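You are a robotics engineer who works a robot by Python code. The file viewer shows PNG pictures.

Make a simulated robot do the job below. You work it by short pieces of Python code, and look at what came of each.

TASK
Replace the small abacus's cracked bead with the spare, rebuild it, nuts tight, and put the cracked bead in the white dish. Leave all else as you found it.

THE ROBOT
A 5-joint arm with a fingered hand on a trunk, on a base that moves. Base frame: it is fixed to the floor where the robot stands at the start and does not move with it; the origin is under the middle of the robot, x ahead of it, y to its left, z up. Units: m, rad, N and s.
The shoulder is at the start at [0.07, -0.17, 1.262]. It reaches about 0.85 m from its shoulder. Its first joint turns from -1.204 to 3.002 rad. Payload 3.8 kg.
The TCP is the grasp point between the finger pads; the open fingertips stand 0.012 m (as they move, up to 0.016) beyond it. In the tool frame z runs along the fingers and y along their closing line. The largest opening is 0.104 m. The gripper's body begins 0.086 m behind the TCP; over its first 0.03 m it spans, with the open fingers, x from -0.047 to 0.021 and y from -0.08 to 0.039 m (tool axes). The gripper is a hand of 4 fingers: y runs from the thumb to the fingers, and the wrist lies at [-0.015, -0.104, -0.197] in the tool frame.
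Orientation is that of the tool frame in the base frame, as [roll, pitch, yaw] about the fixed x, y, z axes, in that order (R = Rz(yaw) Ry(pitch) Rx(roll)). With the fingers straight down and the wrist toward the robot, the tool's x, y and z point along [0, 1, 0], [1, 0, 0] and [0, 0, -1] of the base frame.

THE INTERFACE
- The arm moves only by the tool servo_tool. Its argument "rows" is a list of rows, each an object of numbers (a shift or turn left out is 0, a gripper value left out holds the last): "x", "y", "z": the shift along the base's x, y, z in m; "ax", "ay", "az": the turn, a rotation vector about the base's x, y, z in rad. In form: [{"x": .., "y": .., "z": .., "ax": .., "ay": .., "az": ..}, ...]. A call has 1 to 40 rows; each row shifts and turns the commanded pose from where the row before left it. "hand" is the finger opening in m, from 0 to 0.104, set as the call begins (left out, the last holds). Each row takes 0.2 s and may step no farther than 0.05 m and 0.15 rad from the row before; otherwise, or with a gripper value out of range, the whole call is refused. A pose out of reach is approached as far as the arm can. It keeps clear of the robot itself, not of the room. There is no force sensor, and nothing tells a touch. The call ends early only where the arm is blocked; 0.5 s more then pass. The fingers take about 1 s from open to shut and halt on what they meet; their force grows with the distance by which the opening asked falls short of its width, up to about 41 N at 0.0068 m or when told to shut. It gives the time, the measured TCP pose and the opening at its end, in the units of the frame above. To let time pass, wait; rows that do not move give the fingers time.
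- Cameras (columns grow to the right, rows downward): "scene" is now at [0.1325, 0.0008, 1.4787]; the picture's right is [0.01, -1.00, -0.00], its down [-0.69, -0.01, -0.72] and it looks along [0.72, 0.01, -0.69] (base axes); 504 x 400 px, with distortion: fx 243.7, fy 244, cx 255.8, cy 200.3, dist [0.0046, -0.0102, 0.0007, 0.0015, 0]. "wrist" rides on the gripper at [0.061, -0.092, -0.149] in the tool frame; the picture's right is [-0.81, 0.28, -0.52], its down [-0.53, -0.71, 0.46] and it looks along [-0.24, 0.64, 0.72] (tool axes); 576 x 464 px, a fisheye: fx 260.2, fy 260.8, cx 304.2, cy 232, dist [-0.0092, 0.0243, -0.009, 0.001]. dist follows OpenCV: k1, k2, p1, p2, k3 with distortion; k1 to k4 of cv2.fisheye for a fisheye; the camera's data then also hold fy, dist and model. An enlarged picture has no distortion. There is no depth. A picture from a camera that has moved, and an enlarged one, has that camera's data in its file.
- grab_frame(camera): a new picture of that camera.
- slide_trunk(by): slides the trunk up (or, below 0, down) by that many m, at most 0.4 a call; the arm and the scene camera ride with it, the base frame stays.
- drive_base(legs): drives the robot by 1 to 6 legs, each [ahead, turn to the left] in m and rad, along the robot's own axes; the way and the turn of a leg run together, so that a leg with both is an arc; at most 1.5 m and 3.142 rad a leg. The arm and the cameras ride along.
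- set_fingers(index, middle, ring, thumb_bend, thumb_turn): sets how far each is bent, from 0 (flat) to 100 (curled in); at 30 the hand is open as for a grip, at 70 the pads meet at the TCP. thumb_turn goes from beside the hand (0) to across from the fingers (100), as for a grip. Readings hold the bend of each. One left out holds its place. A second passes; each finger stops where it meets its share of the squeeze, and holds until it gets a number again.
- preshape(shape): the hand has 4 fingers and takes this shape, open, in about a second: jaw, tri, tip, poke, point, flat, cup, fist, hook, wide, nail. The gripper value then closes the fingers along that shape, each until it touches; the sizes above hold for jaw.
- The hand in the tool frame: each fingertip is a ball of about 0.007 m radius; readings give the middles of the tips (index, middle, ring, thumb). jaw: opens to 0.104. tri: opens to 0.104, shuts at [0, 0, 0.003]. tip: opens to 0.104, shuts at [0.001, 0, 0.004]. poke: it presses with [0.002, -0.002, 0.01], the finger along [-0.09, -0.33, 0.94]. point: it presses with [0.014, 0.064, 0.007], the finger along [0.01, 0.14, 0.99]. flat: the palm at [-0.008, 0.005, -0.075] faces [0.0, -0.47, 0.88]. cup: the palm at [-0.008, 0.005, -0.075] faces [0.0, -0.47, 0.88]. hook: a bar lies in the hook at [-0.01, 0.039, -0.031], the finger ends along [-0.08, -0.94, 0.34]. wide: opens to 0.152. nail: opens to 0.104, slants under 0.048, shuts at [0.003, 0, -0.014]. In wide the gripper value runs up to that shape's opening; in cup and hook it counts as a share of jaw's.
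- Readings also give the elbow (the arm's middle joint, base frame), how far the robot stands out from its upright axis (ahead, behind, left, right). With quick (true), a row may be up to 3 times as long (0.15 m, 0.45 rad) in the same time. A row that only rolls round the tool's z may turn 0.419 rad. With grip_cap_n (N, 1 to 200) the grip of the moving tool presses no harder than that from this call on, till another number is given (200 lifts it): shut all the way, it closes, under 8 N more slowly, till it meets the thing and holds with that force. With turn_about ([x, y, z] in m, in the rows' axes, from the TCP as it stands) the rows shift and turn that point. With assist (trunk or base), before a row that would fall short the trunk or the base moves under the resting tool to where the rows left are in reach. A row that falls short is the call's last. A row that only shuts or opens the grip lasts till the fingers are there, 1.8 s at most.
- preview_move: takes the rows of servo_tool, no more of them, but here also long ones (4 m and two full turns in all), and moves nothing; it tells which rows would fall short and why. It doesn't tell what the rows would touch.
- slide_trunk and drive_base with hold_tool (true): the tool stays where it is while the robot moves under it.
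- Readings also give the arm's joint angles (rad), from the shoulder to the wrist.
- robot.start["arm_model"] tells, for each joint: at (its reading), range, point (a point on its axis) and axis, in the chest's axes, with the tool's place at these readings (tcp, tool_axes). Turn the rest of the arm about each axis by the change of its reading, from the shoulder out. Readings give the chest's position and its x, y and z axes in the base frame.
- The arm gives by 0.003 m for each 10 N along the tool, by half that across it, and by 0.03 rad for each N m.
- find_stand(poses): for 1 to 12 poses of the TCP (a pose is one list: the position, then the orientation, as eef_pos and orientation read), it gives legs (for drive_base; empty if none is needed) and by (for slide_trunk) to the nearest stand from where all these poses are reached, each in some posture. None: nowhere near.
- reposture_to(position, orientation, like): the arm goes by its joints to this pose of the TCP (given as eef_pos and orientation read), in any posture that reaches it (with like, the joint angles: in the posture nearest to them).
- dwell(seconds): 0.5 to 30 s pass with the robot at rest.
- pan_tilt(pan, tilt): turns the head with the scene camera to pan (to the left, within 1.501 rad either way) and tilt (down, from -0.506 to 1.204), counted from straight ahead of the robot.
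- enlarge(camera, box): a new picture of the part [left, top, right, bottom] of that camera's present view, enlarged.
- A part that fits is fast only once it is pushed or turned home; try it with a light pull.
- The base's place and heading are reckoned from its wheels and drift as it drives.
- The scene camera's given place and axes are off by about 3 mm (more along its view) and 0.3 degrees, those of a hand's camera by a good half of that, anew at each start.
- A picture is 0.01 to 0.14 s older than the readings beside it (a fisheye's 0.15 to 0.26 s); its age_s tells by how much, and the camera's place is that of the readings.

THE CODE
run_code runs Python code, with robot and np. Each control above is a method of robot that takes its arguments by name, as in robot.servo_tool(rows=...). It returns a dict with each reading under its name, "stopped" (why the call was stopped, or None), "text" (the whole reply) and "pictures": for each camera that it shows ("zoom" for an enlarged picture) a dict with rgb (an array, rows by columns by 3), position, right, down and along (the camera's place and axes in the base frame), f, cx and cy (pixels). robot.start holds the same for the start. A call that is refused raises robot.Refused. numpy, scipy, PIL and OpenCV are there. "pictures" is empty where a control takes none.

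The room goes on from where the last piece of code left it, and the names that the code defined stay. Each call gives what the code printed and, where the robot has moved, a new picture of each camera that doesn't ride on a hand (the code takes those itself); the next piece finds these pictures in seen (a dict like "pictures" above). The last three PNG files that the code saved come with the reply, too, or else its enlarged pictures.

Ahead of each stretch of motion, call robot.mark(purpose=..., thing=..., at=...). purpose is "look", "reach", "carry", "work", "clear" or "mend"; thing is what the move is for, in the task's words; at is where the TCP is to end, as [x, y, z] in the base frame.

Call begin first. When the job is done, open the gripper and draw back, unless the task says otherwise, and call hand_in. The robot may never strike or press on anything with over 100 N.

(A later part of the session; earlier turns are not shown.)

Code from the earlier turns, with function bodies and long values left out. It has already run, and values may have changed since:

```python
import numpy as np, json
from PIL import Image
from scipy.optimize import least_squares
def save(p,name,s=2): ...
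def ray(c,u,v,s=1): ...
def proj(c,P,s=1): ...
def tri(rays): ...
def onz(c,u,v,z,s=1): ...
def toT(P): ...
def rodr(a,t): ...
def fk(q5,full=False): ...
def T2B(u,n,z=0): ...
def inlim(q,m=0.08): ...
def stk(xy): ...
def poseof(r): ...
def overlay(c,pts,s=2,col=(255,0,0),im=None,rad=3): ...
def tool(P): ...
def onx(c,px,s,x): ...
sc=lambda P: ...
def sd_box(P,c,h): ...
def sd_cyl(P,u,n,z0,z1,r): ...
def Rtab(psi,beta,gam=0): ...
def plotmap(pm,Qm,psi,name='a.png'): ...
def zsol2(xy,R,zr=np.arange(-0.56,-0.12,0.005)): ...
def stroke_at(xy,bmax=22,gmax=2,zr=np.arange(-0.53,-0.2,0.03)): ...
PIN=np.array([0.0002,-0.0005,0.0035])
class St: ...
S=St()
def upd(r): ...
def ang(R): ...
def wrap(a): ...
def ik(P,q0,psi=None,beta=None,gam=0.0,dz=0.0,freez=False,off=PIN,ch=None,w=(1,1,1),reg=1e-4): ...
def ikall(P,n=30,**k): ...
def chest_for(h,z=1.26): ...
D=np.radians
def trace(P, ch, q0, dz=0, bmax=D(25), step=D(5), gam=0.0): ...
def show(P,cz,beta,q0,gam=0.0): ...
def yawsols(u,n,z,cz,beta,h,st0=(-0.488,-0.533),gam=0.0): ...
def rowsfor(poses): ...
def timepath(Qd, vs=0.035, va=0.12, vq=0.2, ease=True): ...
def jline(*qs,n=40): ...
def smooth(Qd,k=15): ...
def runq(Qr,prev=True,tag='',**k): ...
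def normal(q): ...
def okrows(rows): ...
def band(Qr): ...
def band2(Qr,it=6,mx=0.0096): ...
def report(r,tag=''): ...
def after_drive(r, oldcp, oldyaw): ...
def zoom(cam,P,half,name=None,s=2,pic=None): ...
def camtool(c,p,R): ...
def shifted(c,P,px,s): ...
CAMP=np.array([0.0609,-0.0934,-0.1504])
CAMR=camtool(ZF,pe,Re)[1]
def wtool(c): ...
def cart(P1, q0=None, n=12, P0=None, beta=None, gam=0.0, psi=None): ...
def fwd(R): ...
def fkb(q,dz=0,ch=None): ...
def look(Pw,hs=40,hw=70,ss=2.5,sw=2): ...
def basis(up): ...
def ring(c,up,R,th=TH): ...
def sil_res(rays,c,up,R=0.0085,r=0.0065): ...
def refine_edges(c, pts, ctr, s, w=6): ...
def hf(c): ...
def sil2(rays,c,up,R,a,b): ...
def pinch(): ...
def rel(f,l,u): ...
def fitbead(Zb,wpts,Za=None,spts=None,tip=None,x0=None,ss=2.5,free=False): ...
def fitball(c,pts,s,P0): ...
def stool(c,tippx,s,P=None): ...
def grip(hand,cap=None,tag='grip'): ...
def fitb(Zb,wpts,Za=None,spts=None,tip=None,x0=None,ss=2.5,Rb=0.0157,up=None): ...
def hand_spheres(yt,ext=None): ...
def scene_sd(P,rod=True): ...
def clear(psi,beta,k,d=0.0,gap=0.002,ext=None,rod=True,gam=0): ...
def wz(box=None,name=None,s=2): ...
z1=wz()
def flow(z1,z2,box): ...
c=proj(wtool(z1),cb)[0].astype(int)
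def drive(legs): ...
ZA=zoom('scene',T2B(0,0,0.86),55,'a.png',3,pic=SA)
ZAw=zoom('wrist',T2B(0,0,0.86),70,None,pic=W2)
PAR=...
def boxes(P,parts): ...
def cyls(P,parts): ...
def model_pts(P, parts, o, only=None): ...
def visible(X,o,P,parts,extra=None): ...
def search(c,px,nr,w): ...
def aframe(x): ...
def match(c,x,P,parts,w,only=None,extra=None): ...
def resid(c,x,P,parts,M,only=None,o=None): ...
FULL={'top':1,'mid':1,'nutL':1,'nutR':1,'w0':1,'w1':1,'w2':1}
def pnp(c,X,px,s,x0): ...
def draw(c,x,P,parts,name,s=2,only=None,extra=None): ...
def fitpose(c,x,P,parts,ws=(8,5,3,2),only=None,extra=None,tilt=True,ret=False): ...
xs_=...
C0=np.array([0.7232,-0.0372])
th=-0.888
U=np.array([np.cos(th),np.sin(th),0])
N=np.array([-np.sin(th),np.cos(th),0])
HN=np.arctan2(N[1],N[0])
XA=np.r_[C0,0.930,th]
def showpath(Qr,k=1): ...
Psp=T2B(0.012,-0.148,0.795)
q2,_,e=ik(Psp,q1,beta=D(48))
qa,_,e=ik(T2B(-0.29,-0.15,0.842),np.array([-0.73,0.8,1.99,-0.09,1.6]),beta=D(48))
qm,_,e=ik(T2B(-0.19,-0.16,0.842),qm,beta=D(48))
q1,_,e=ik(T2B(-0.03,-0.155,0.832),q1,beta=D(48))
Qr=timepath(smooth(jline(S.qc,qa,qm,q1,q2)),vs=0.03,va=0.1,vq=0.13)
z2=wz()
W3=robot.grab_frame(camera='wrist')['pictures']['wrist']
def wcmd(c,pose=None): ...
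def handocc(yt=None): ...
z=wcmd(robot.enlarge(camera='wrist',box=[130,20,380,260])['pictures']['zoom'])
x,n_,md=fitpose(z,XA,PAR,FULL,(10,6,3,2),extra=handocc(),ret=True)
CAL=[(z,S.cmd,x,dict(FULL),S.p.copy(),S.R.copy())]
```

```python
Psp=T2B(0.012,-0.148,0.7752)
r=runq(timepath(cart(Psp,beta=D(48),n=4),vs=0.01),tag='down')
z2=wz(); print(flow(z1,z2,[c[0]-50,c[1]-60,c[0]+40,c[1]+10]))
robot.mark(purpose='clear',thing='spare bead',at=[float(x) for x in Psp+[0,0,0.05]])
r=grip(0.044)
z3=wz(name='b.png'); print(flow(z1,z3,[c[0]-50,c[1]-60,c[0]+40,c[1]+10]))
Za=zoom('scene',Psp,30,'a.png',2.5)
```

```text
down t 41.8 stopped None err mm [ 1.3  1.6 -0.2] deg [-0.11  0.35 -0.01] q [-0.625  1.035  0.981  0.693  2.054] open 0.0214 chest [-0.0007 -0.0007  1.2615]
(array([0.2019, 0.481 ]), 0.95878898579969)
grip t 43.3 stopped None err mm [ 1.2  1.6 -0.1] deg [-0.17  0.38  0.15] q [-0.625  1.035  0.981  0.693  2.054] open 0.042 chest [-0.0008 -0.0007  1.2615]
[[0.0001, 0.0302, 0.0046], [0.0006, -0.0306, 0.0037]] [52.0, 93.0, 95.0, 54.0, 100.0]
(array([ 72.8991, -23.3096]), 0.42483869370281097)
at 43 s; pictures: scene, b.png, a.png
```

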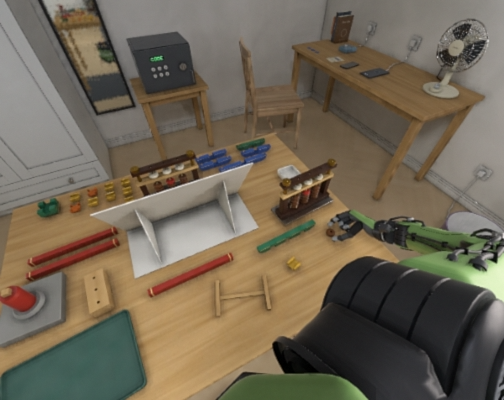

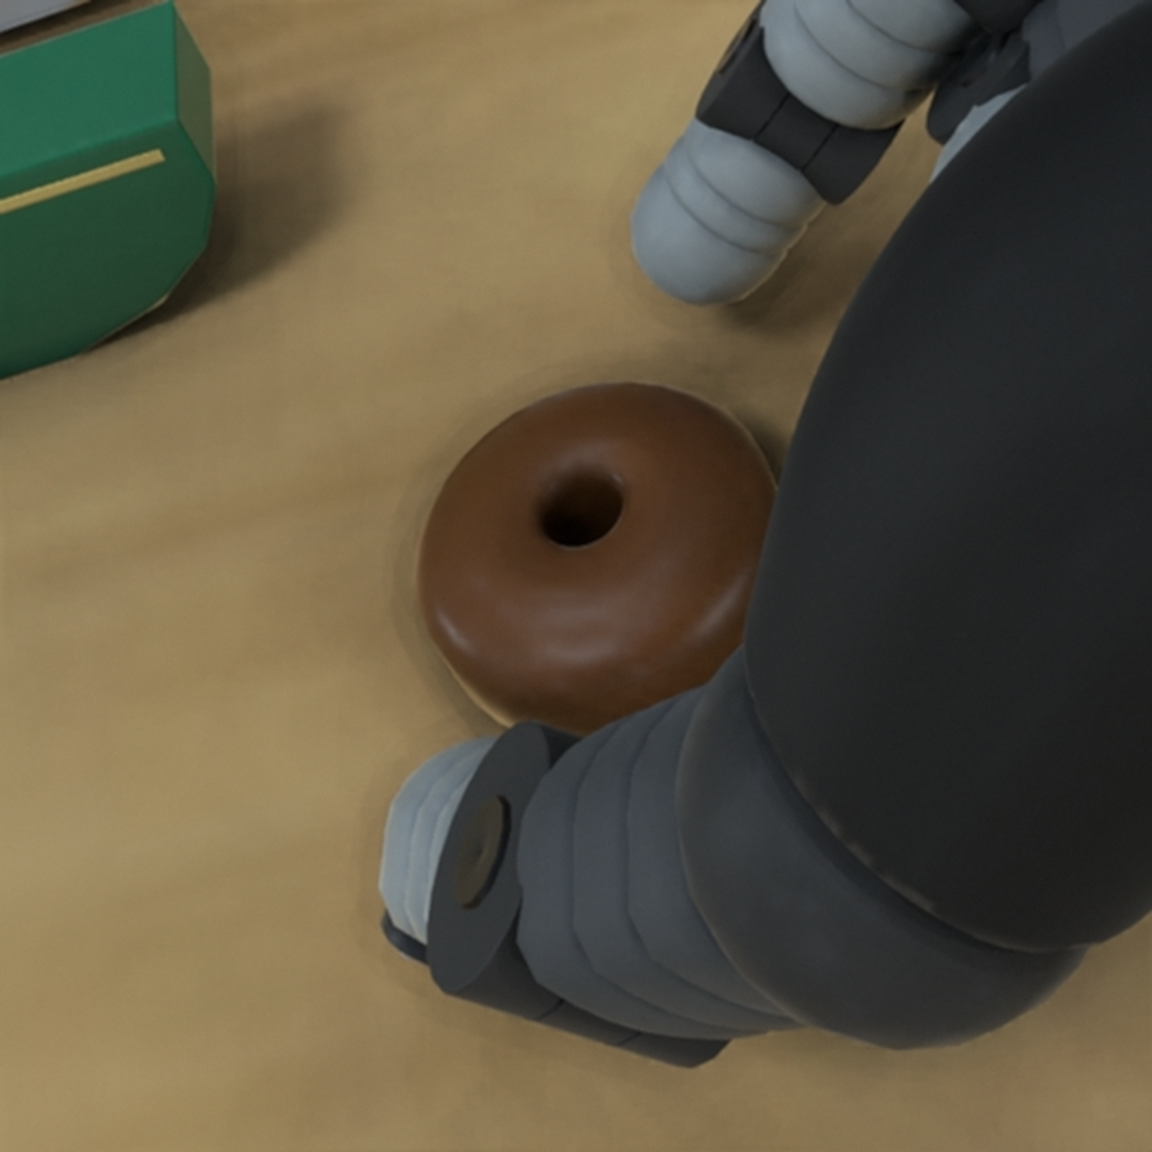

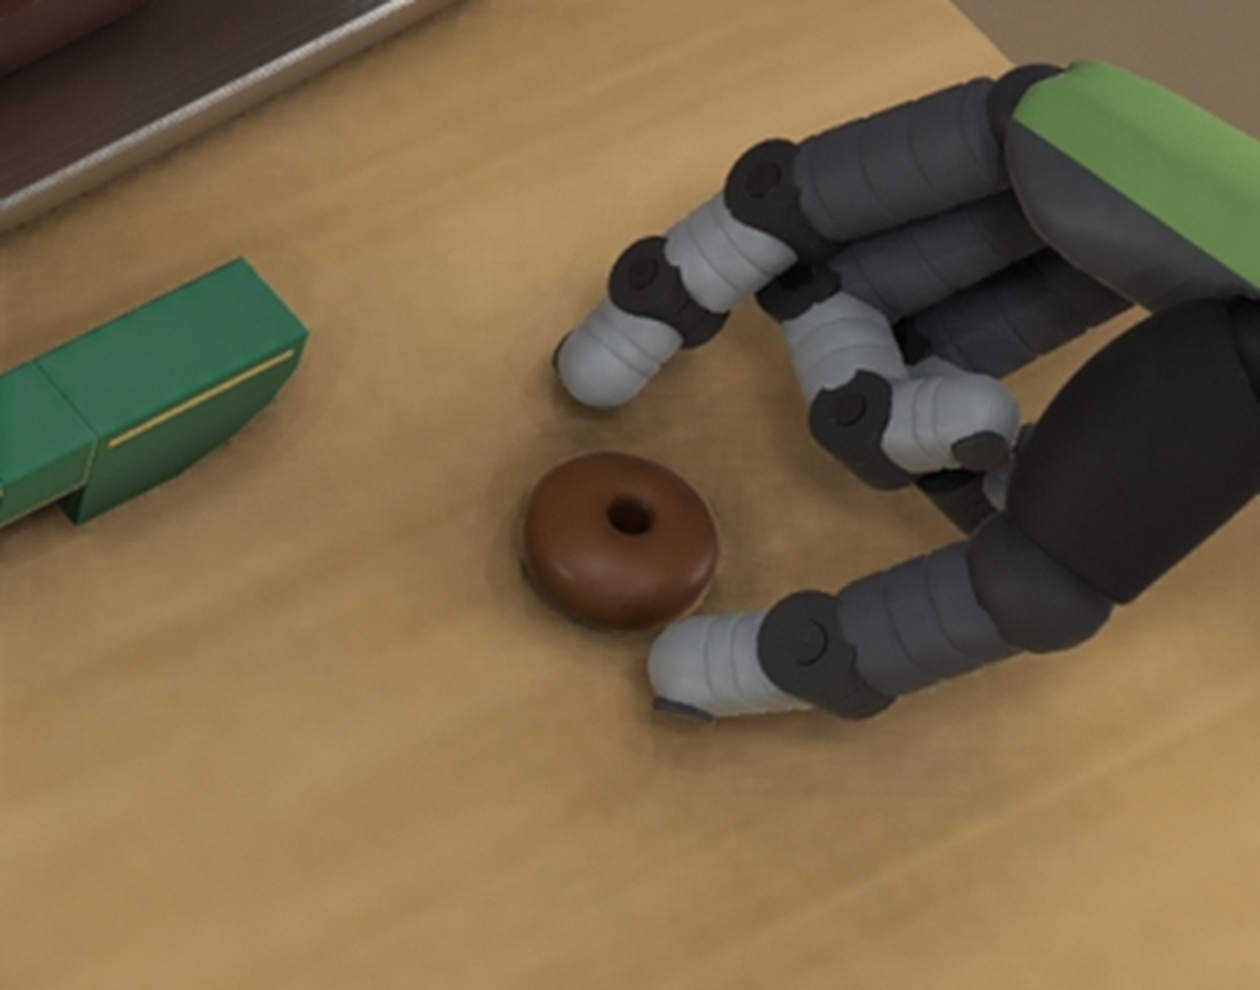

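```python
cb2=fitb(z3,[(418,570),(432,505),(485,438),(560,395),(630,382),(700,400),(755,445),(440,655),(485,712)],Za,[(523,535),(545,478),(605,451),(680,475),(718,545),(695,605),(620,628),(550,600)],(603,366))
PARK={'spare':dict(P=S.cmd[0]+S.cmd[1]@cb2,q=S.qc.copy(),cz=S.nom[0][2])}; print(PARK,toT(PARK['spare']['P']))
def A2B(u,n,z): t,R=aframe(XA); return t+R@np.array([u,n,z])
PL=A2B(-0.0925,0,0.0085)
for dz in (-0.06,-0.03,0,0.03):
    for q,_ in ikall(PL,n=6,beta=0,dz=dz):
        if q[1]<1.2: continue
        tr=trace(PL,None,q,dz=dz,bmax=D(31))
        print(dz,'psi',np.degrees([tr[0][0]-HN,tr[-1][0]-HN]).round(),'beta',np.degrees([t[1] for t in tr[::2]]).round().tolist(),tr[0][2].round(1).tolist(),tr[-1][2].round(1).tolist())
PR=A2B(0.0925,0,0.0085)
for dz in (-0.06,-0.03,0,0.03):
    for q,_ in ikall(PR,n=6,beta=0,dz=dz):
        if q[1]<1.2: continue
        tr=trace(PR,None,q,dz=dz,bmax=D(31))
        print(dz,'psi',np.degrees([tr[0][0]-HN,tr[-1][0]-HN]).round(),'beta',np.degrees([t[1] for t in tr[::2]]).round().tolist(),tr[0][2].round(1).tolist(),tr[-1][2].round(1).tolist())
```

```text
wrist [ 2.2725 -1.4117 -5.4291] 0.32
both [ 4.0287  0.7033 -8.1862] [0.0158] 0.66
{'spare': {'P': array([ 0.6159, -0.1358,  0.767 ]), 'q': array([-0.6189,  1.0308,  0.9731,  0.6999,  2.0475]), 'cz': np.float64(1.2607)}} [ 0.0088 -0.1455  0.767 ]
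-0.06 psi [ 17. 112.] beta [31.0, 24.0, 18.0, 13.0, 9.0, 4.0, 0.0, -4.0, -10.0, -18.0] [-0.7, 1.9, 1.2, 0.8, 2.1] [-0.8, 2.0, 1.2, 1.2, 0.3]
-0.03 psi [ 10. 100.] beta [31.0, 23.0, 17.0, 12.0, 7.0, 2.0, -2.0, -7.0, -14.0, -24.0] [-0.7, 1.8, 1.3, 0.7, 2.2] [-0.8, 2.0, 1.3, 1.0, 0.5]
0 psi [ 2. 92.] beta [30.0, 22.0, 16.0, 10.0, 5.0, 0.0, -5.0, -11.0, -18.0, -29.0] [-0.8, 1.7, 1.4, 0.5, 2.2] [-0.8, 1.8, 1.4, 0.8, 0.5]
0.03 psi [-11.  74.] beta [30.0, 21.0, 15.0, 9.0, 3.0, -3.0, -9.0, -15.0, -23.0] [-0.8, 1.7, 1.5, 0.2, 2.3] [-0.8, 1.8, 1.5, 0.4, 0.7]
-0.06 psi [-16.  69.] beta [28.0, 19.0, 12.0, 6.0, 0.0, -5.0, -11.0, -17.0, -25.0] [-0.8, 1.7, 0.8, 0.8, 2.4] [-0.8, 1.8, 0.8, 1.0, 0.7]
-0.03 psi [-23.  62.] beta [29.0, 20.0, 12.0, 6.0, 0.0, -5.0, -11.0, -17.0, -24.0] [-0.8, 1.7, 0.9, 0.6, 2.4] [-0.8, 1.7, 0.9, 0.9, 0.8]
0 psi [-27.  53.] beta [26.0, 17.0, 9.0, 3.0, -3.0, -8.0, -14.0, -20.0, -28.0] [-0.8, 1.7, 1.0, 0.5, 2.4] [-0.8, 1.7, 1.0, 0.7, 0.8]
0.03 psi [-40.  40.] beta [28.0, 18.0, 10.0, 3.0, -3.0, -9.0, -15.0, -22.0, -28.0] [-0.8, 1.6, 1.1, 0.2, 2.6] [-0.8, 1.7, 1.2, 0.4, 1.0]
at 43 s; pictures: none, as the robot has not moved
```

```python
ZT=0.761
STATE=dict(FULL)
OBST=[('box',(-0.135,-0.088,ZT+0.013),(0.118,0.014,0.015)),('box',(-0.178,-0.177,ZT+0.01),(0.022,0.022,0.013)),('box',(-0.4,0.2,0.86),(0.225,0.02,0.13)),('box',(-0.275,0.12,0.82),(0.012,0.09,0.09)),
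      ('box',(-0.36,-0.175,ZT+0.006),(0.09,0.08,0.008)),('box',(-0.455,-0.045,ZT+0.01),(0.135,0.02,0.012)),('box',(0.055,0.165,ZT+0.008),(0.043,0.043,0.009))]
def world_sd(Pw,skip=()):
    t,R=aframe(XA); Y=(Pw-t)@R; o={}
    for k,(c_,h_) in boxes(PAR,STATE).items(): o[k]=sd_box(Y,c_,h_)
    for k,(u,z0,z1,r_) in cyls(PAR,STATE).items(): o[k]=sd_cyl(Y,u,0,z0,z1,r_)
    for s in (-1,1): o[f'pin{s}']=sd_cyl(Y,s*0.0925,0,-0.012,0.0145,0.003)
    Tt=np.c_[(Pw[:,:2]-C0)@np.array([U[:2],N[:2]]).T,Pw[:,2]]
    for i,(k,c_,h_) in enumerate(OBST): o[f'ob{i}']=sd_box(Tt,np.array(c_),np.array(h_))
    o['table']=sd_box(Tt,np.array([-0.42,0.07,ZT-0.02]),np.array([0.56,0.43,0.02]))
    for k,v in PARK.items():
        if 'yaw' in v: Rb=rodr(np.array([0,0,1.]),v['yaw']); o['p_'+k]=sd_box((Pw-v['P'])@Rb,np.zeros(3),np.array([0.1083,0.0127,0.006]))
        else: o['p_'+k]=sd_cyl(Pw,v['P'][0],v['P'][1],ZT,ZT+0.0156,0.0157)
    return {k:v for k,v in o.items() if k not in skip}
def body(q,dz=0,yt=0.03,ext=None):
    Sp=hand_spheres(yt,ext); p_,R_=fkb(q,dz); _,_,pts,_=fk(q,True); cp,cR=S.nom; E_,W_=cp+cR@pts[2]+[0,0,dz],cp+cR@pts[3]+[0,0,dz]
    arm=np.array([[*(W_+(E_-W_)*t),0.048+0.02*t] for t in np.linspace(0,1,10)])
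    return np.r_[np.c_[p_+Sp[:,:3]@R_.T,Sp[:,3]],arm]
def check(Qr,dz=0,yt=0.03,skip=(),ext=None,lim=12,extra=None):
    best={}
    for i,q in enumerate(Qr):
        B=body(q,dz,yt,ext)
        if extra is not None:
            p_,R_=fkb(q,dz); B=np.r_[B,np.c_[p_+extra[:,:3]@R_.T,extra[:,3]]]
        for k,v in world_sd(B[:,:3],skip).items():
            m=(v-B[:,3]).min()*1000
            if m<best.get(k,(1e9,))[0]: best[k]=(round(float(m),1),i)
    print('clearance',{k:v for k,v in best.items() if v[0]<lim},'of',len(Qr))
XA=np.r_[0.724,-0.039,0.929,-0.885]
PL=A2B(-0.0925,0,0.0092)
qs0,_,e=ik(PL+[0,0,0.022],np.array([-0.8,1.7,1.4,0.5,2.1]),psi=HN+D(12)); print(qs0,e,np.degrees(ang(fkb(qs0)[1])))
qa,_,e=ik(T2B(0.015,-0.155,0.83),S.qc,beta=D(46)); qb,_,e=ik(T2B(-0.04,-0.11,0.945),np.array([-0.8,1.6,1.3,0.7,2.1]),beta=D(33)); qc_,_,e=ik(T2B(-0.085,-0.03,0.978),qs0,beta=D(24))
Qr=timepath(smooth(jline(S.qc,qa,qb,qc_,qs0),25),vs=0.03,va=0.1,vq=0.13); showpath(Qr,2); check(Qr)
```

```text
[-0.7698  1.8196  1.3241  0.6568  2.1185] 1.6913435098053148e-09 [51.1213 27.4357 -0.    ]
[ 0.014 -0.149  0.787] [-25.  48.  -0.] [-0.64  1.07  0.97  0.74  2.05]
[ 0.016 -0.152  0.826] [-15.  46.  -1.] [-0.71  1.2   0.97  0.88  2.03]
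[ 0.011 -0.143  0.858] [-4. 42. -2.] [-0.76  1.32  0.99  0.97  1.98]
[ 0.002 -0.132  0.886] [ 6. 39. -2.] [-0.81  1.43  1.    1.04  1.92]
[-0.011 -0.122  0.911] [17. 36. -2.] [-0.85  1.55  1.02  1.11  1.86]
[-0.03  -0.109  0.935] [27. 33. -1.] [-0.88  1.67  1.05  1.17  1.81]
[-0.059 -0.073  0.958] [34. 29.  0.] [-0.88  1.81  1.12  1.12  1.8 ]
[-0.084 -0.028  0.973] [31. 25.  0.] [-0.82  1.88  1.21  0.94  1.89]
[-0.089 -0.011  0.965] [20. 26.  0.] [-0.79  1.85  1.28  0.77  2.02]
[-0.091 -0.001  0.96 ] [12. 27. -0.] [-0.77  1.82  1.32  0.66  2.12]
[-0.091 -0.001  0.96 ] [12. 27. -0.] [-0.77  1.82  1.32  0.66  2.12]
clearance {'p_spare': (10.5, 0)} of 19
at 43 s; pictures: none, as the robot has not moved
```

```python
robot.mark(purpose='reach',thing='left nut',at=[float(x) for x in PL])
r=runq(Qr,tag='to nut')
def wfit(box=(170,150,420,400),name='b.png',ws=(10,6,3,2),only=None,x0=None,keep=True,tilt=True):
    z=wcmd(robot.enlarge(camera='wrist',box=list(box))['pictures']['zoom'])
    x,n_,md=fitpose(z,XA if x0 is None else x0,PAR,STATE,ws,only=only,extra=handocc(),ret=True,tilt=tilt); print('wfit',x,n_,round(md,2))
    if name: draw(z,x,PAR,STATE,name,2,extra=handocc())
    if keep: CAL.append((z,S.cmd,x,dict(STATE),S.p.copy(),S.R.copy()))
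    return x,z
W4=robot.grab_frame(camera='wrist')['pictures']['wrist']; save(W4,'c.png',2)
x,z=wfit((170,200,420,450))
Za=zoom('scene',PL,42,'a.png',2.5)
```

```text
to nut t 47.7 stopped None err mm [-0.6  0.8  0.7] deg [0.06 0.11 0.12] q [-0.77   1.819  1.33   0.654  2.117] open 0.0419 chest [-0.0008 -0.0007  1.2615]
wfit [ 0.7267 -0.0405  0.9341 -0.8845 -0.0088  0.0004] 259 0.45
at 48 s; pictures: scene, c.png, b.png, a.png
```

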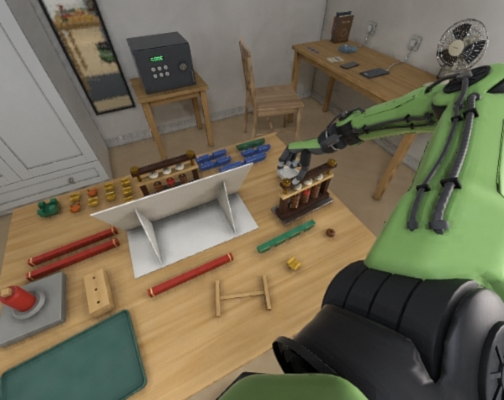

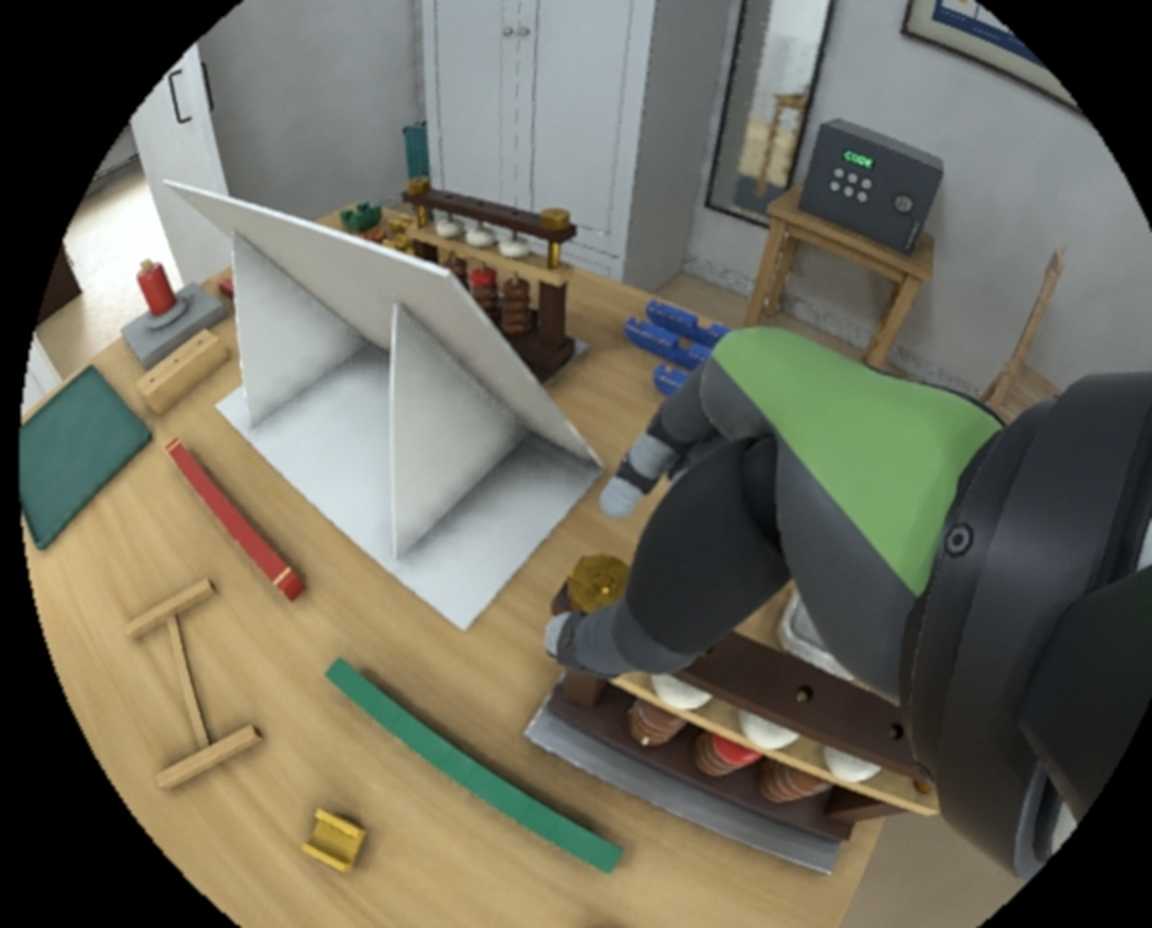

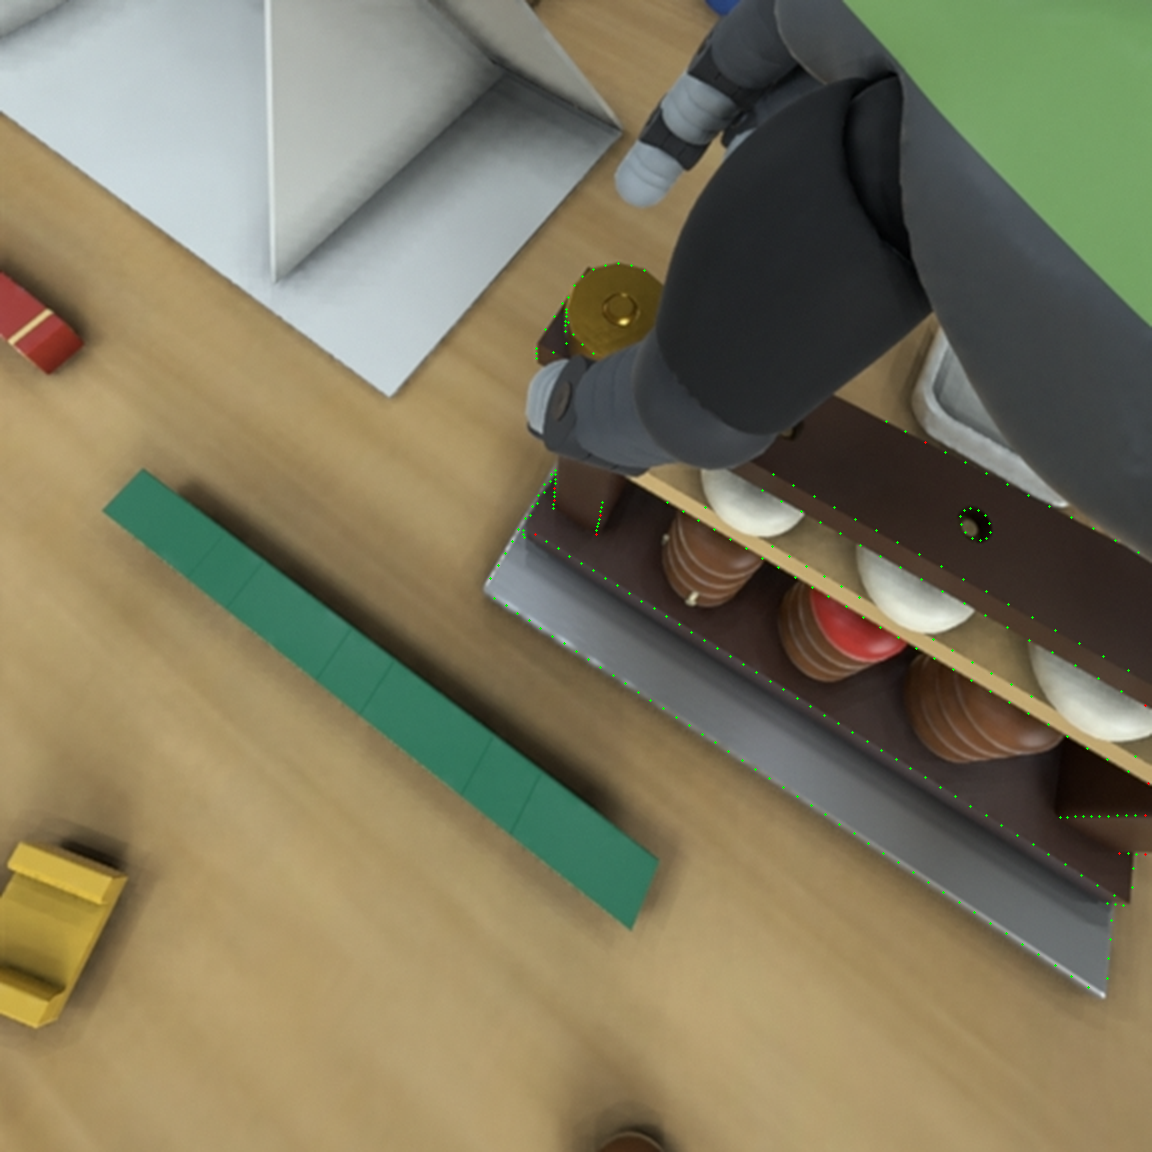

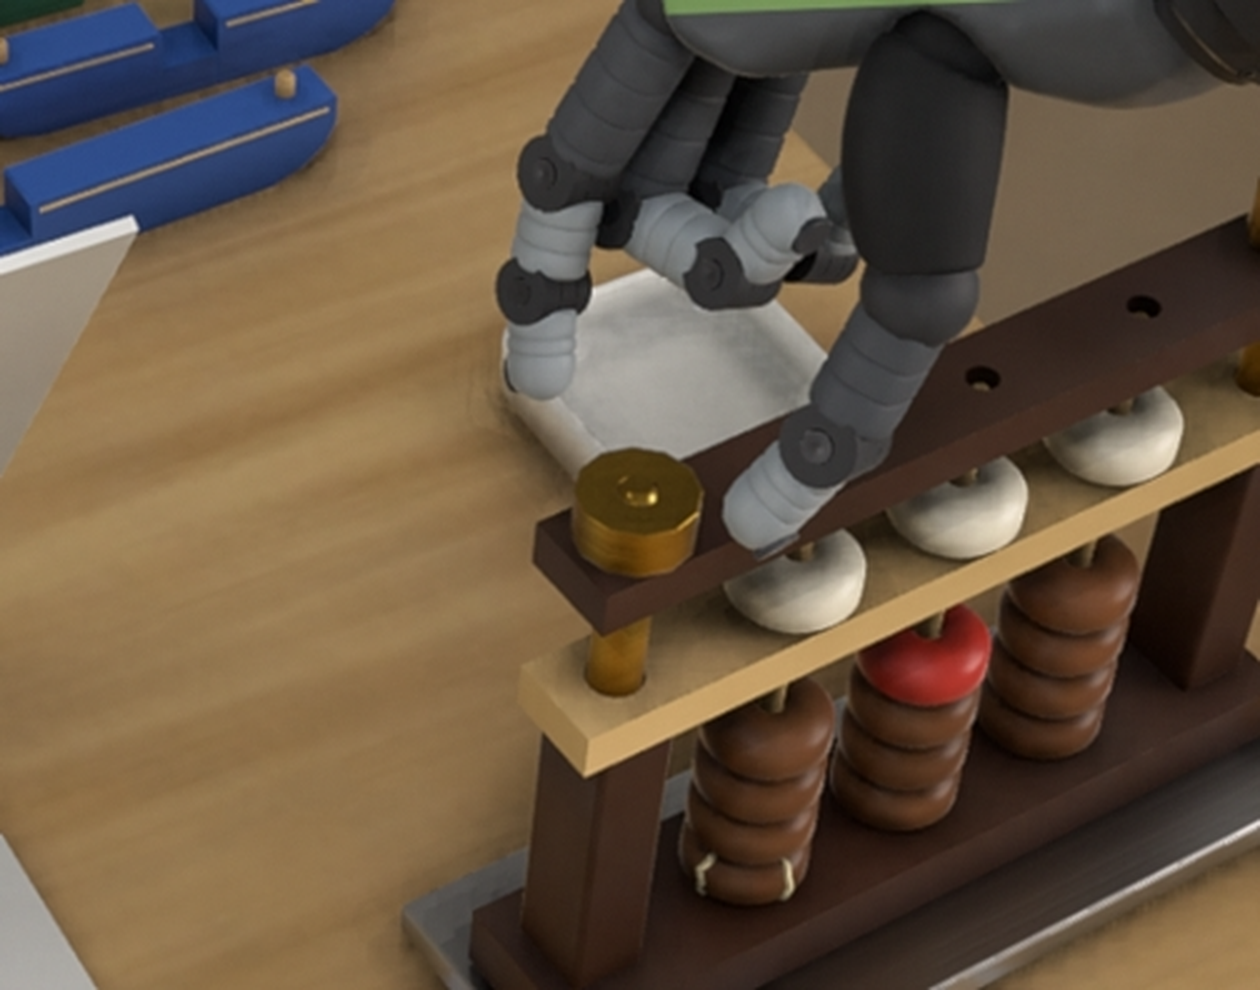

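```python
def scaled(P,s): return {k:v*s for k,v in P.items()}
Vw=[(ZAw,xs_[5],FULL),(CAL[0][0],CAL[0][2],FULL),(CAL[1][0],CAL[1][2],FULL)]
for s in (1.0,1.007,1.014,1.02):
    pts=[]
    for c_,x_,st in Vw:
        o=c_['position']; t,R=aframe(x_); pts.append(o+(t+R@np.array([-0.05,0,-0.02])-o)*s)
    o=ZA['position']; t,R=aframe(xs_[3]); ps=o+(t+R@np.array([-0.05,0,-0.02])-o)*s
    print(s,np.round(pts,4).tolist(),'spread mm',(np.std(pts,0)*1000).round(1),'scene',ps)
xs,n_,md=fitpose(Za,xs_[3],PAR,STATE,(5,3,2),ret=True,extra=handocc()); print(xs,n_,md)
ti=fitball(Za,[(509,355),(511,378),(522,393),(542,399),(561,392),(572,374),(574,355)],2.5,np.array(onz(Za,540,366,0.962,2.5))); print(ti)
tt=fitball(Za,[(735,485),(724,503),(724,522),(735,540),(748,548)],2.5,np.array(onz(Za,760,512,0.962,2.5))); print(tt)
zn=wz([255,245,345,335],'b.png')
```

```text
1.0 [[0.6918, 0.002, 0.9095], [0.6927, -0.0024, 0.9115], [0.6948, -0.0019, 0.9142]] spread mm [1.3 2.  1.9] scene [ 0.6854 -0.002   0.9149]
1.007 [[0.6946, 0.0014, 0.9089], [0.6938, -0.0007, 0.9112], [0.6954, -0.0015, 0.9127]] spread mm [0.6 1.2 1.6] scene [ 0.6894 -0.0023  0.911 ]
1.014 [[0.6974, 0.0008, 0.9083], [0.6948, 0.0009, 0.911], [0.6959, -0.0012, 0.9112]] spread mm [1.  1.  1.3] scene [ 0.6935 -0.0027  0.9071]
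1.02 [[0.6997, 0.0002, 0.9077], [0.6957, 0.0023, 0.9108], [0.6963, -0.0009, 0.91]] spread mm [1.8 1.3 1.3] scene [ 0.6969 -0.003   0.9038]
[ 0.7156 -0.0409  0.9362 -0.8906 -0.002   0.0026] 380 0.23458249731529296
(array([0.6772, 0.0537, 0.9623]), np.float64(0.007138958810387533), array([540.9948, 364.3103]), array([ 0.13, -0.04, -0.17,  0.02,  0.2 , -0.05, -0.09]))
(array([0.6405, 0.0069, 0.9623]), np.float64(0.007764158750480598), array([762.6388, 510.5199]), array([ 0.08, -0.17,  0.07,  0.11, -0.09]))
at 48 s; pictures: b.png
```

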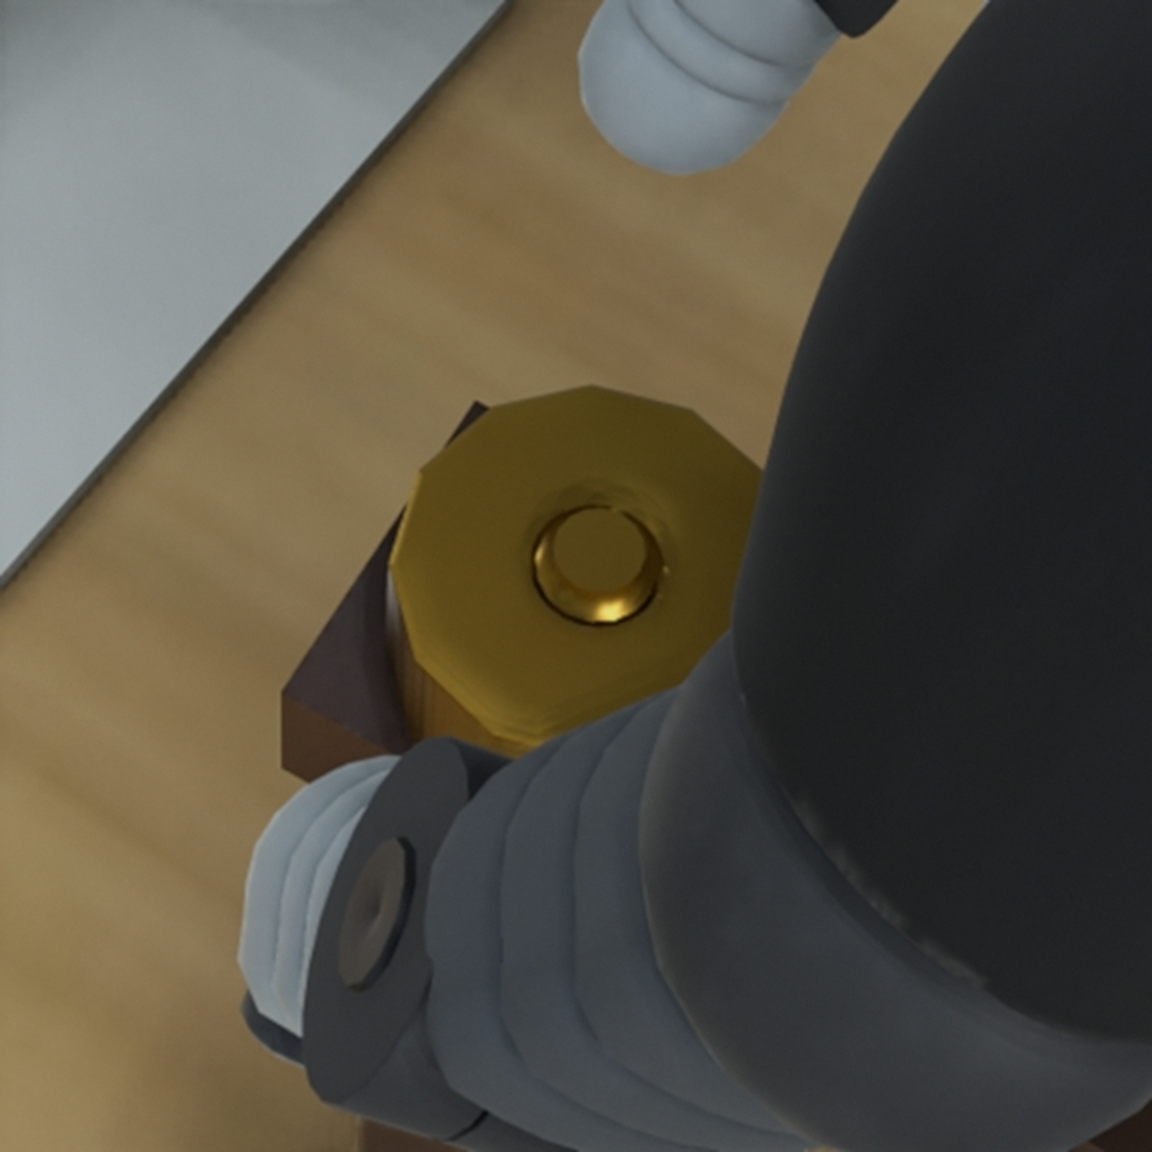

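```python
PAR=scaled(PAR,1.013); print({k:round(v*1000,1) for k,v in PAR.items()})
def tips_true():
    T=S.tips[[0,3]].copy(); T[:,0]=0.0005; T[:,2]=[0.0039,0.0033]; return T
def scmd(c,pxs,s,which=(0,1)):
    T=S.cmd[0]+tips_true()[list(which)]@S.cmd[1].T; c2=shifted(c,T,pxs,s); print('tip resid px',(proj(c2,T,s)-np.array(pxs)).round(1).tolist(),'shift',round((c2['cx']-c['cx'])/c['f']*1000,2),round((c2['cy']-c['cy'])/c['f']*1000,2)); return c2
print(fitball(wtool(zn),[(597,10),(578,60),(585,110),(610,148),(650,170),(690,173),(735,160),(765,135)],2,S.tips[0]),S.tips)
Zc=scmd(Za,[(541,364.3),(762.6,510.5)],2.5)
P_,e=tri([ray(wcmd(zn),599,565,2),ray(Zc,639,493,2.5)]); print(P_,e,hf(S.cmd[1].T@(P_-S.cmd[0])))
x,n_,md=fitpose(CAL[1][0],np.r_[0.7272,-0.040,0.9315,-0.8845],PAR,STATE,(4,3,2),extra=handocc(),ret=True); t,R=aframe(x); print(x,t+R@[-PAR['us'],0,PAR['hn']])
```

```text
{'L': 109.7, 'W': 12.8, 'us': 93.7, 'ur': 45.9, 'tt': 12.1, 'zm1': -43.8, 'tm': 12.6, 'zb': -137.7, 'Lb': 109.7, 'Wb': 21.5, 'zp': -155.6, 'Lp': 113.5, 'Wp': 43.4, 'pu': 9.2, 'pn': 11.5, 'rs': 5.8, 'rr': 2.9, 'rh': 3.4, 'rn': 13.1, 'hn': 11.9}
(array([0.0004, 0.03  , 0.0049]), np.float64(0.006991915308893024), array([681.9797,  69.0623]), array([-0.07,  0.03,  0.1 ,  0.  , -0.07, -0.02, -0.04,  0.07])) [[ 0.0001  0.0302  0.0046]
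 [-0.0075 -0.004  -0.0473]
 [-0.0249 -0.0071 -0.0564]
 [-0.0002 -0.0315  0.0033]]
tip resid px [[-2.4, -1.6], [2.4, 1.6]] shift 2.91 3.99
[0.6698 0.0334 0.9398] [0.0003190188091309519, 0.00031901880913096927] [ -2.9007   3.419  -20.3606]
[ 0.728  -0.0404  0.9318 -0.8856 -0.0072  0.0004] [0.6687 0.0322 0.9437]
at 48 s; pictures: none, as the robot has not moved
```

```python
NL=np.array([0.6698,0.0334,0.9398])
XA=np.r_[NL+PAR['us']*U-[0,0,PAR['hn']],-0.886]; print(XA)
r=runq(timepath(cart(NL-[0,0,0.0024],psi=HN+D(14),n=5),vs=0.012),tag='down',hand=0.037)
print(np.degrees(ang(S.cmd[1])))
zn=wz([255,235,355,335],'b.png'); Za=zoom('scene',NL,30,'a.png',2.5); print(S.tips)
```

```text
[ 0.7289 -0.0393  0.9279 -0.886 ]
down t 48.9 stopped None err mm [0.7 1.5 1. ] deg [ 0.1   0.18 -0.16] q [-0.819  1.857  1.382  0.511  2.03 ] open 0.0363 chest [ 0.0002 -0.0005  1.2604]
[53.1213 19.2202  0.    ]
[[ 0.001   0.0246  0.0043]
 [-0.0094 -0.0036 -0.0469]
 [-0.0249 -0.0071 -0.0564]
 [-0.0003 -0.0265  0.0029]]
at 49 s; pictures: scene, b.png, a.png
```

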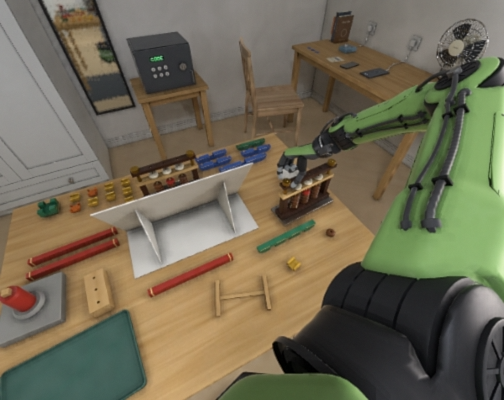

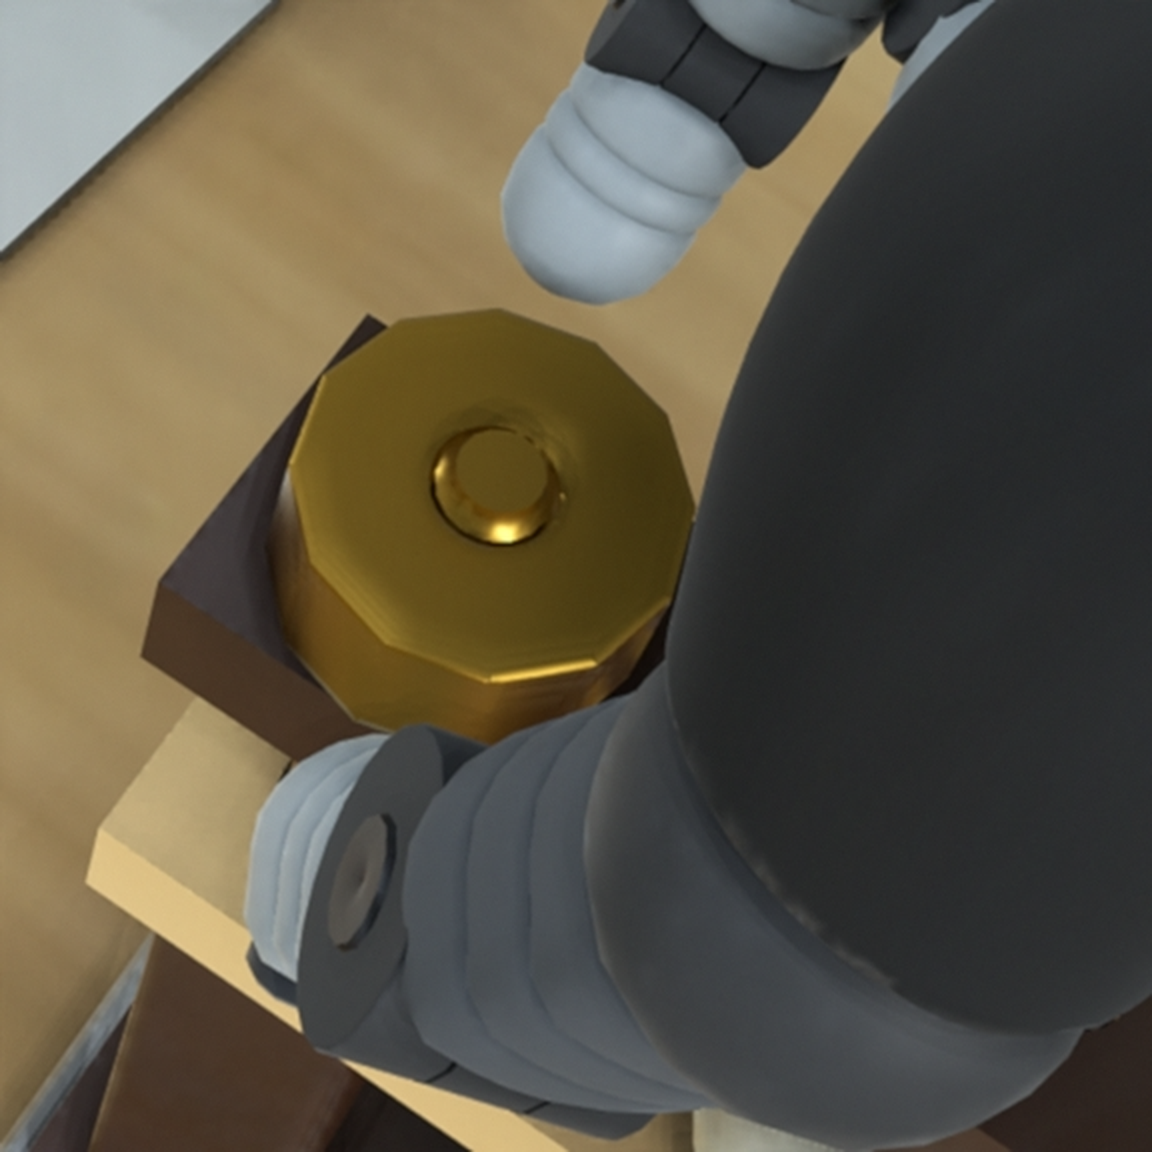

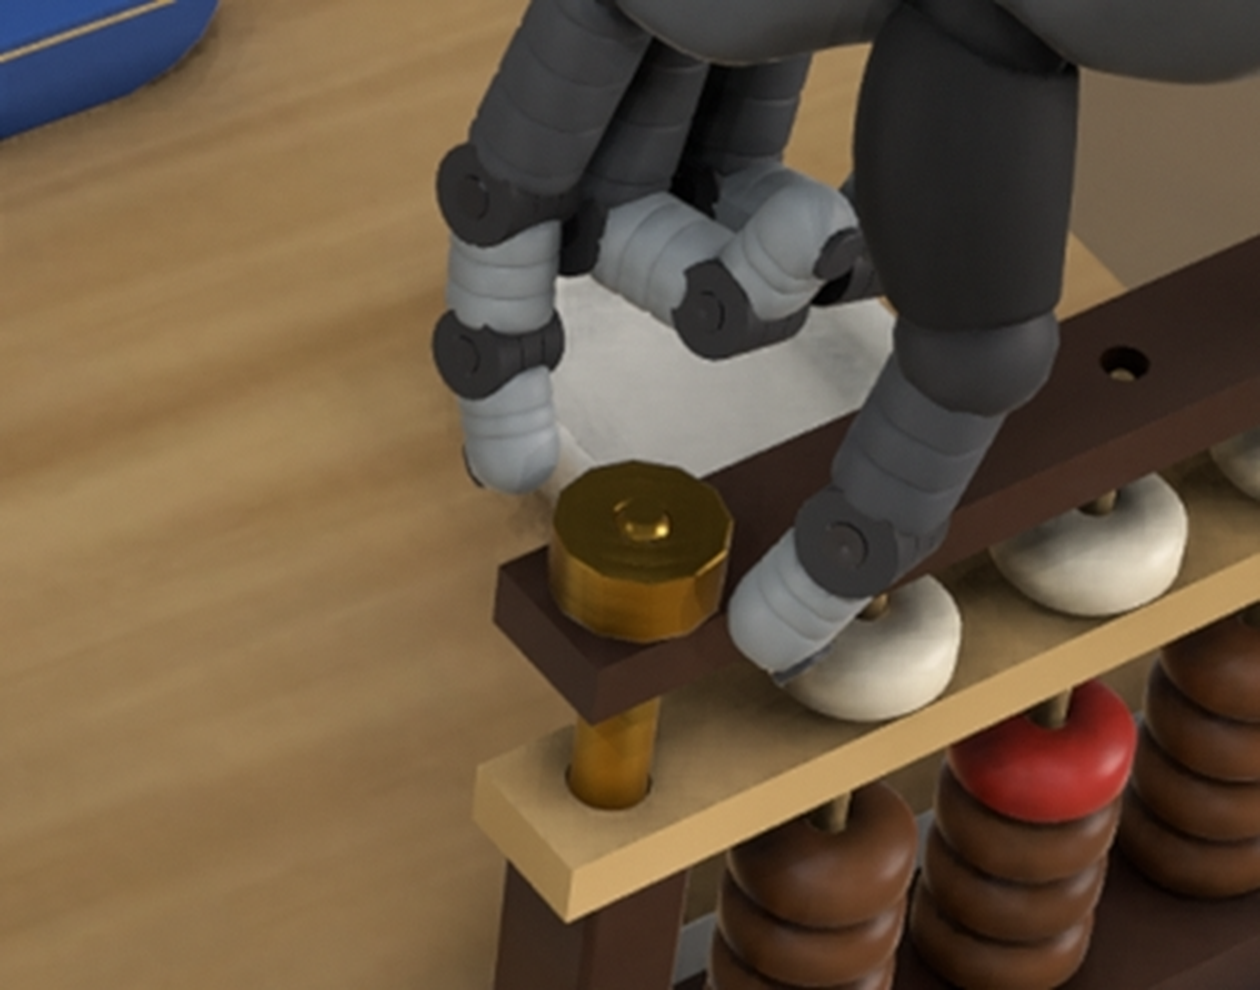

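```python
def tipfit(Za,ip,tp,s=2.5):
    out=[]
    for k,pts in enumerate((ip,tp)):
        P0=S.cmd[0]+S.cmd[1]@tips_true()[k]; c_=shifted(Za,P0[None],[np.mean(pts[:1],0)],s)
        out.append(fitball(c_,pts[1:],s,P0)[2])
    return np.array(out)
tp=tipfit(Za,[(512,448),(467,440),(472,468),(490,486),(515,493),(540,485),(554,465),(556,440)],[(778,620),(745,580),(730,602),(729,626),(741,650),(760,666)]); print(tp)
Zc=scmd(Za,tp,2.5)
V=np.array([(497,309),(597,343),(666,414),(695,513),(670,600),(594,660),(487,680),(385,644),(312,558),(291,465),(322,378),(392,322)])
def fit12(z,V,P0):
    def f(x):
        a=x[3]-np.arange(len(V))*np.pi/6; return (proj(z,x[:3]+0.01345*np.c_[np.cos(a),np.sin(a),0*a],2)-V).ravel()
    best=min((least_squares(f,np.r_[P0,a],x_scale=0.001) for a in (0,2,4)),key=lambda s:s.cost); return best.x,np.abs(best.fun).max()
xn,e=fit12(wcmd(zn),V,NL); print(xn,e,np.degrees(xn[3])%30); pc=proj(wcmd(zn),xn[:3],2)[0]; print(pc)
P_,e=tri([ray(wcmd(zn),*pc,2),ray(Zc,643,521,2.5)]); print(P_,e,hf(S.cmd[1].T@(P_-S.cmd[0])))
```

```text
[[511.6786 446.9991]
 [784.9843 615.9287]]
tip resid px [[5.1, 1.8], [-5.1, -1.8]] shift 3.97 2.67
[0.6682 0.0335 0.9413 1.212 ] 7.333963002744781 9.441241759918114
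[493.6926 486.3734]
[0.6686 0.034  0.9399] [0.00013602142617352635, 0.0001360214261736077] [ 1.2815 -0.2161  2.5429]
at 49 s; pictures: none, as the robot has not moved
```

```python
NL=np.array([0.6690,0.0338,0.9399])
def stroke(Pf,ps0,ps1,q0=None,gam=lambda ps:0.0,n=None):
    q=S.qc.copy() if q0 is None else q0; out=[q]; n=n or max(2,int(abs(ps1-ps0)/3))
    for i,ps in enumerate(np.linspace(ps0,ps1,n+1)):
        q,_,e=ik(Pf(ps),q,psi=HN+D(ps),gam=gam(ps))
        if e>3e-3: print('ik err',ps,e)
        out.append(q)
    return np.array(out)
robot.mark(purpose='work',thing='left nut',at=[float(x) for x in NL])
Pf=lambda ps:NL-[0,0,0.0024]
r=runq([ik(Pf(14),S.qc,psi=HN+D(14))[0]],tag='shut',hand=0.0,grip_cap_n=12)
r=grip(0.0,12) if S.open>0.028 else r
SB=[280,160,350,215]
def sz(box=None,name=None,s=2.5):
    z=robot.enlarge(camera='scene',box=box or SB)['pictures']['zoom']
    if name: save(z,name,s)
    return z
zA=wz([255,235,355,335]); sA=sz([262,155,352,226]); print(S.tips[[0,3]])
r=runq(timepath(stroke(Pf,14,49),va=0.1),tag='turn'); print(S.tips[[0,3]])
zB=wz([255,235,355,335]); sB=sz([262,155,352,226])
Image.fromarray(np.hstack([zA['rgb'],zB['rgb']])).resize((1536,768),Image.LANCZOS).save('b.png')
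Image.fromarray(np.hstack([sA['rgb'],sB['rgb']])).resize((1764,693),Image.LANCZOS).save('a.png')
```

```text
shut t 49.7 stopped None err mm [0.9 0.6 0.3] deg [ 0.08  0.16 -0.16] q [-0.817  1.857  1.386  0.508  2.03 ] open 0.0227 chest [-0.0001 -0.0007  1.2604]
[[ 0.0007  0.0191  0.0035]
 [-0.0001 -0.0193  0.0027]]
turn t 51.7 stopped None err mm [1.  1.4 0.3] deg [ 0.09 -0.01  0.24] q [-0.867  1.969  1.368  0.625  1.429] open 0.0216 chest [ 0.0006 -0.0007  1.2603]
[[ 0.0009  0.016   0.0036]
 [ 0.     -0.0189  0.003 ]]
at 52 s; pictures: scene, b.png, a.png
```

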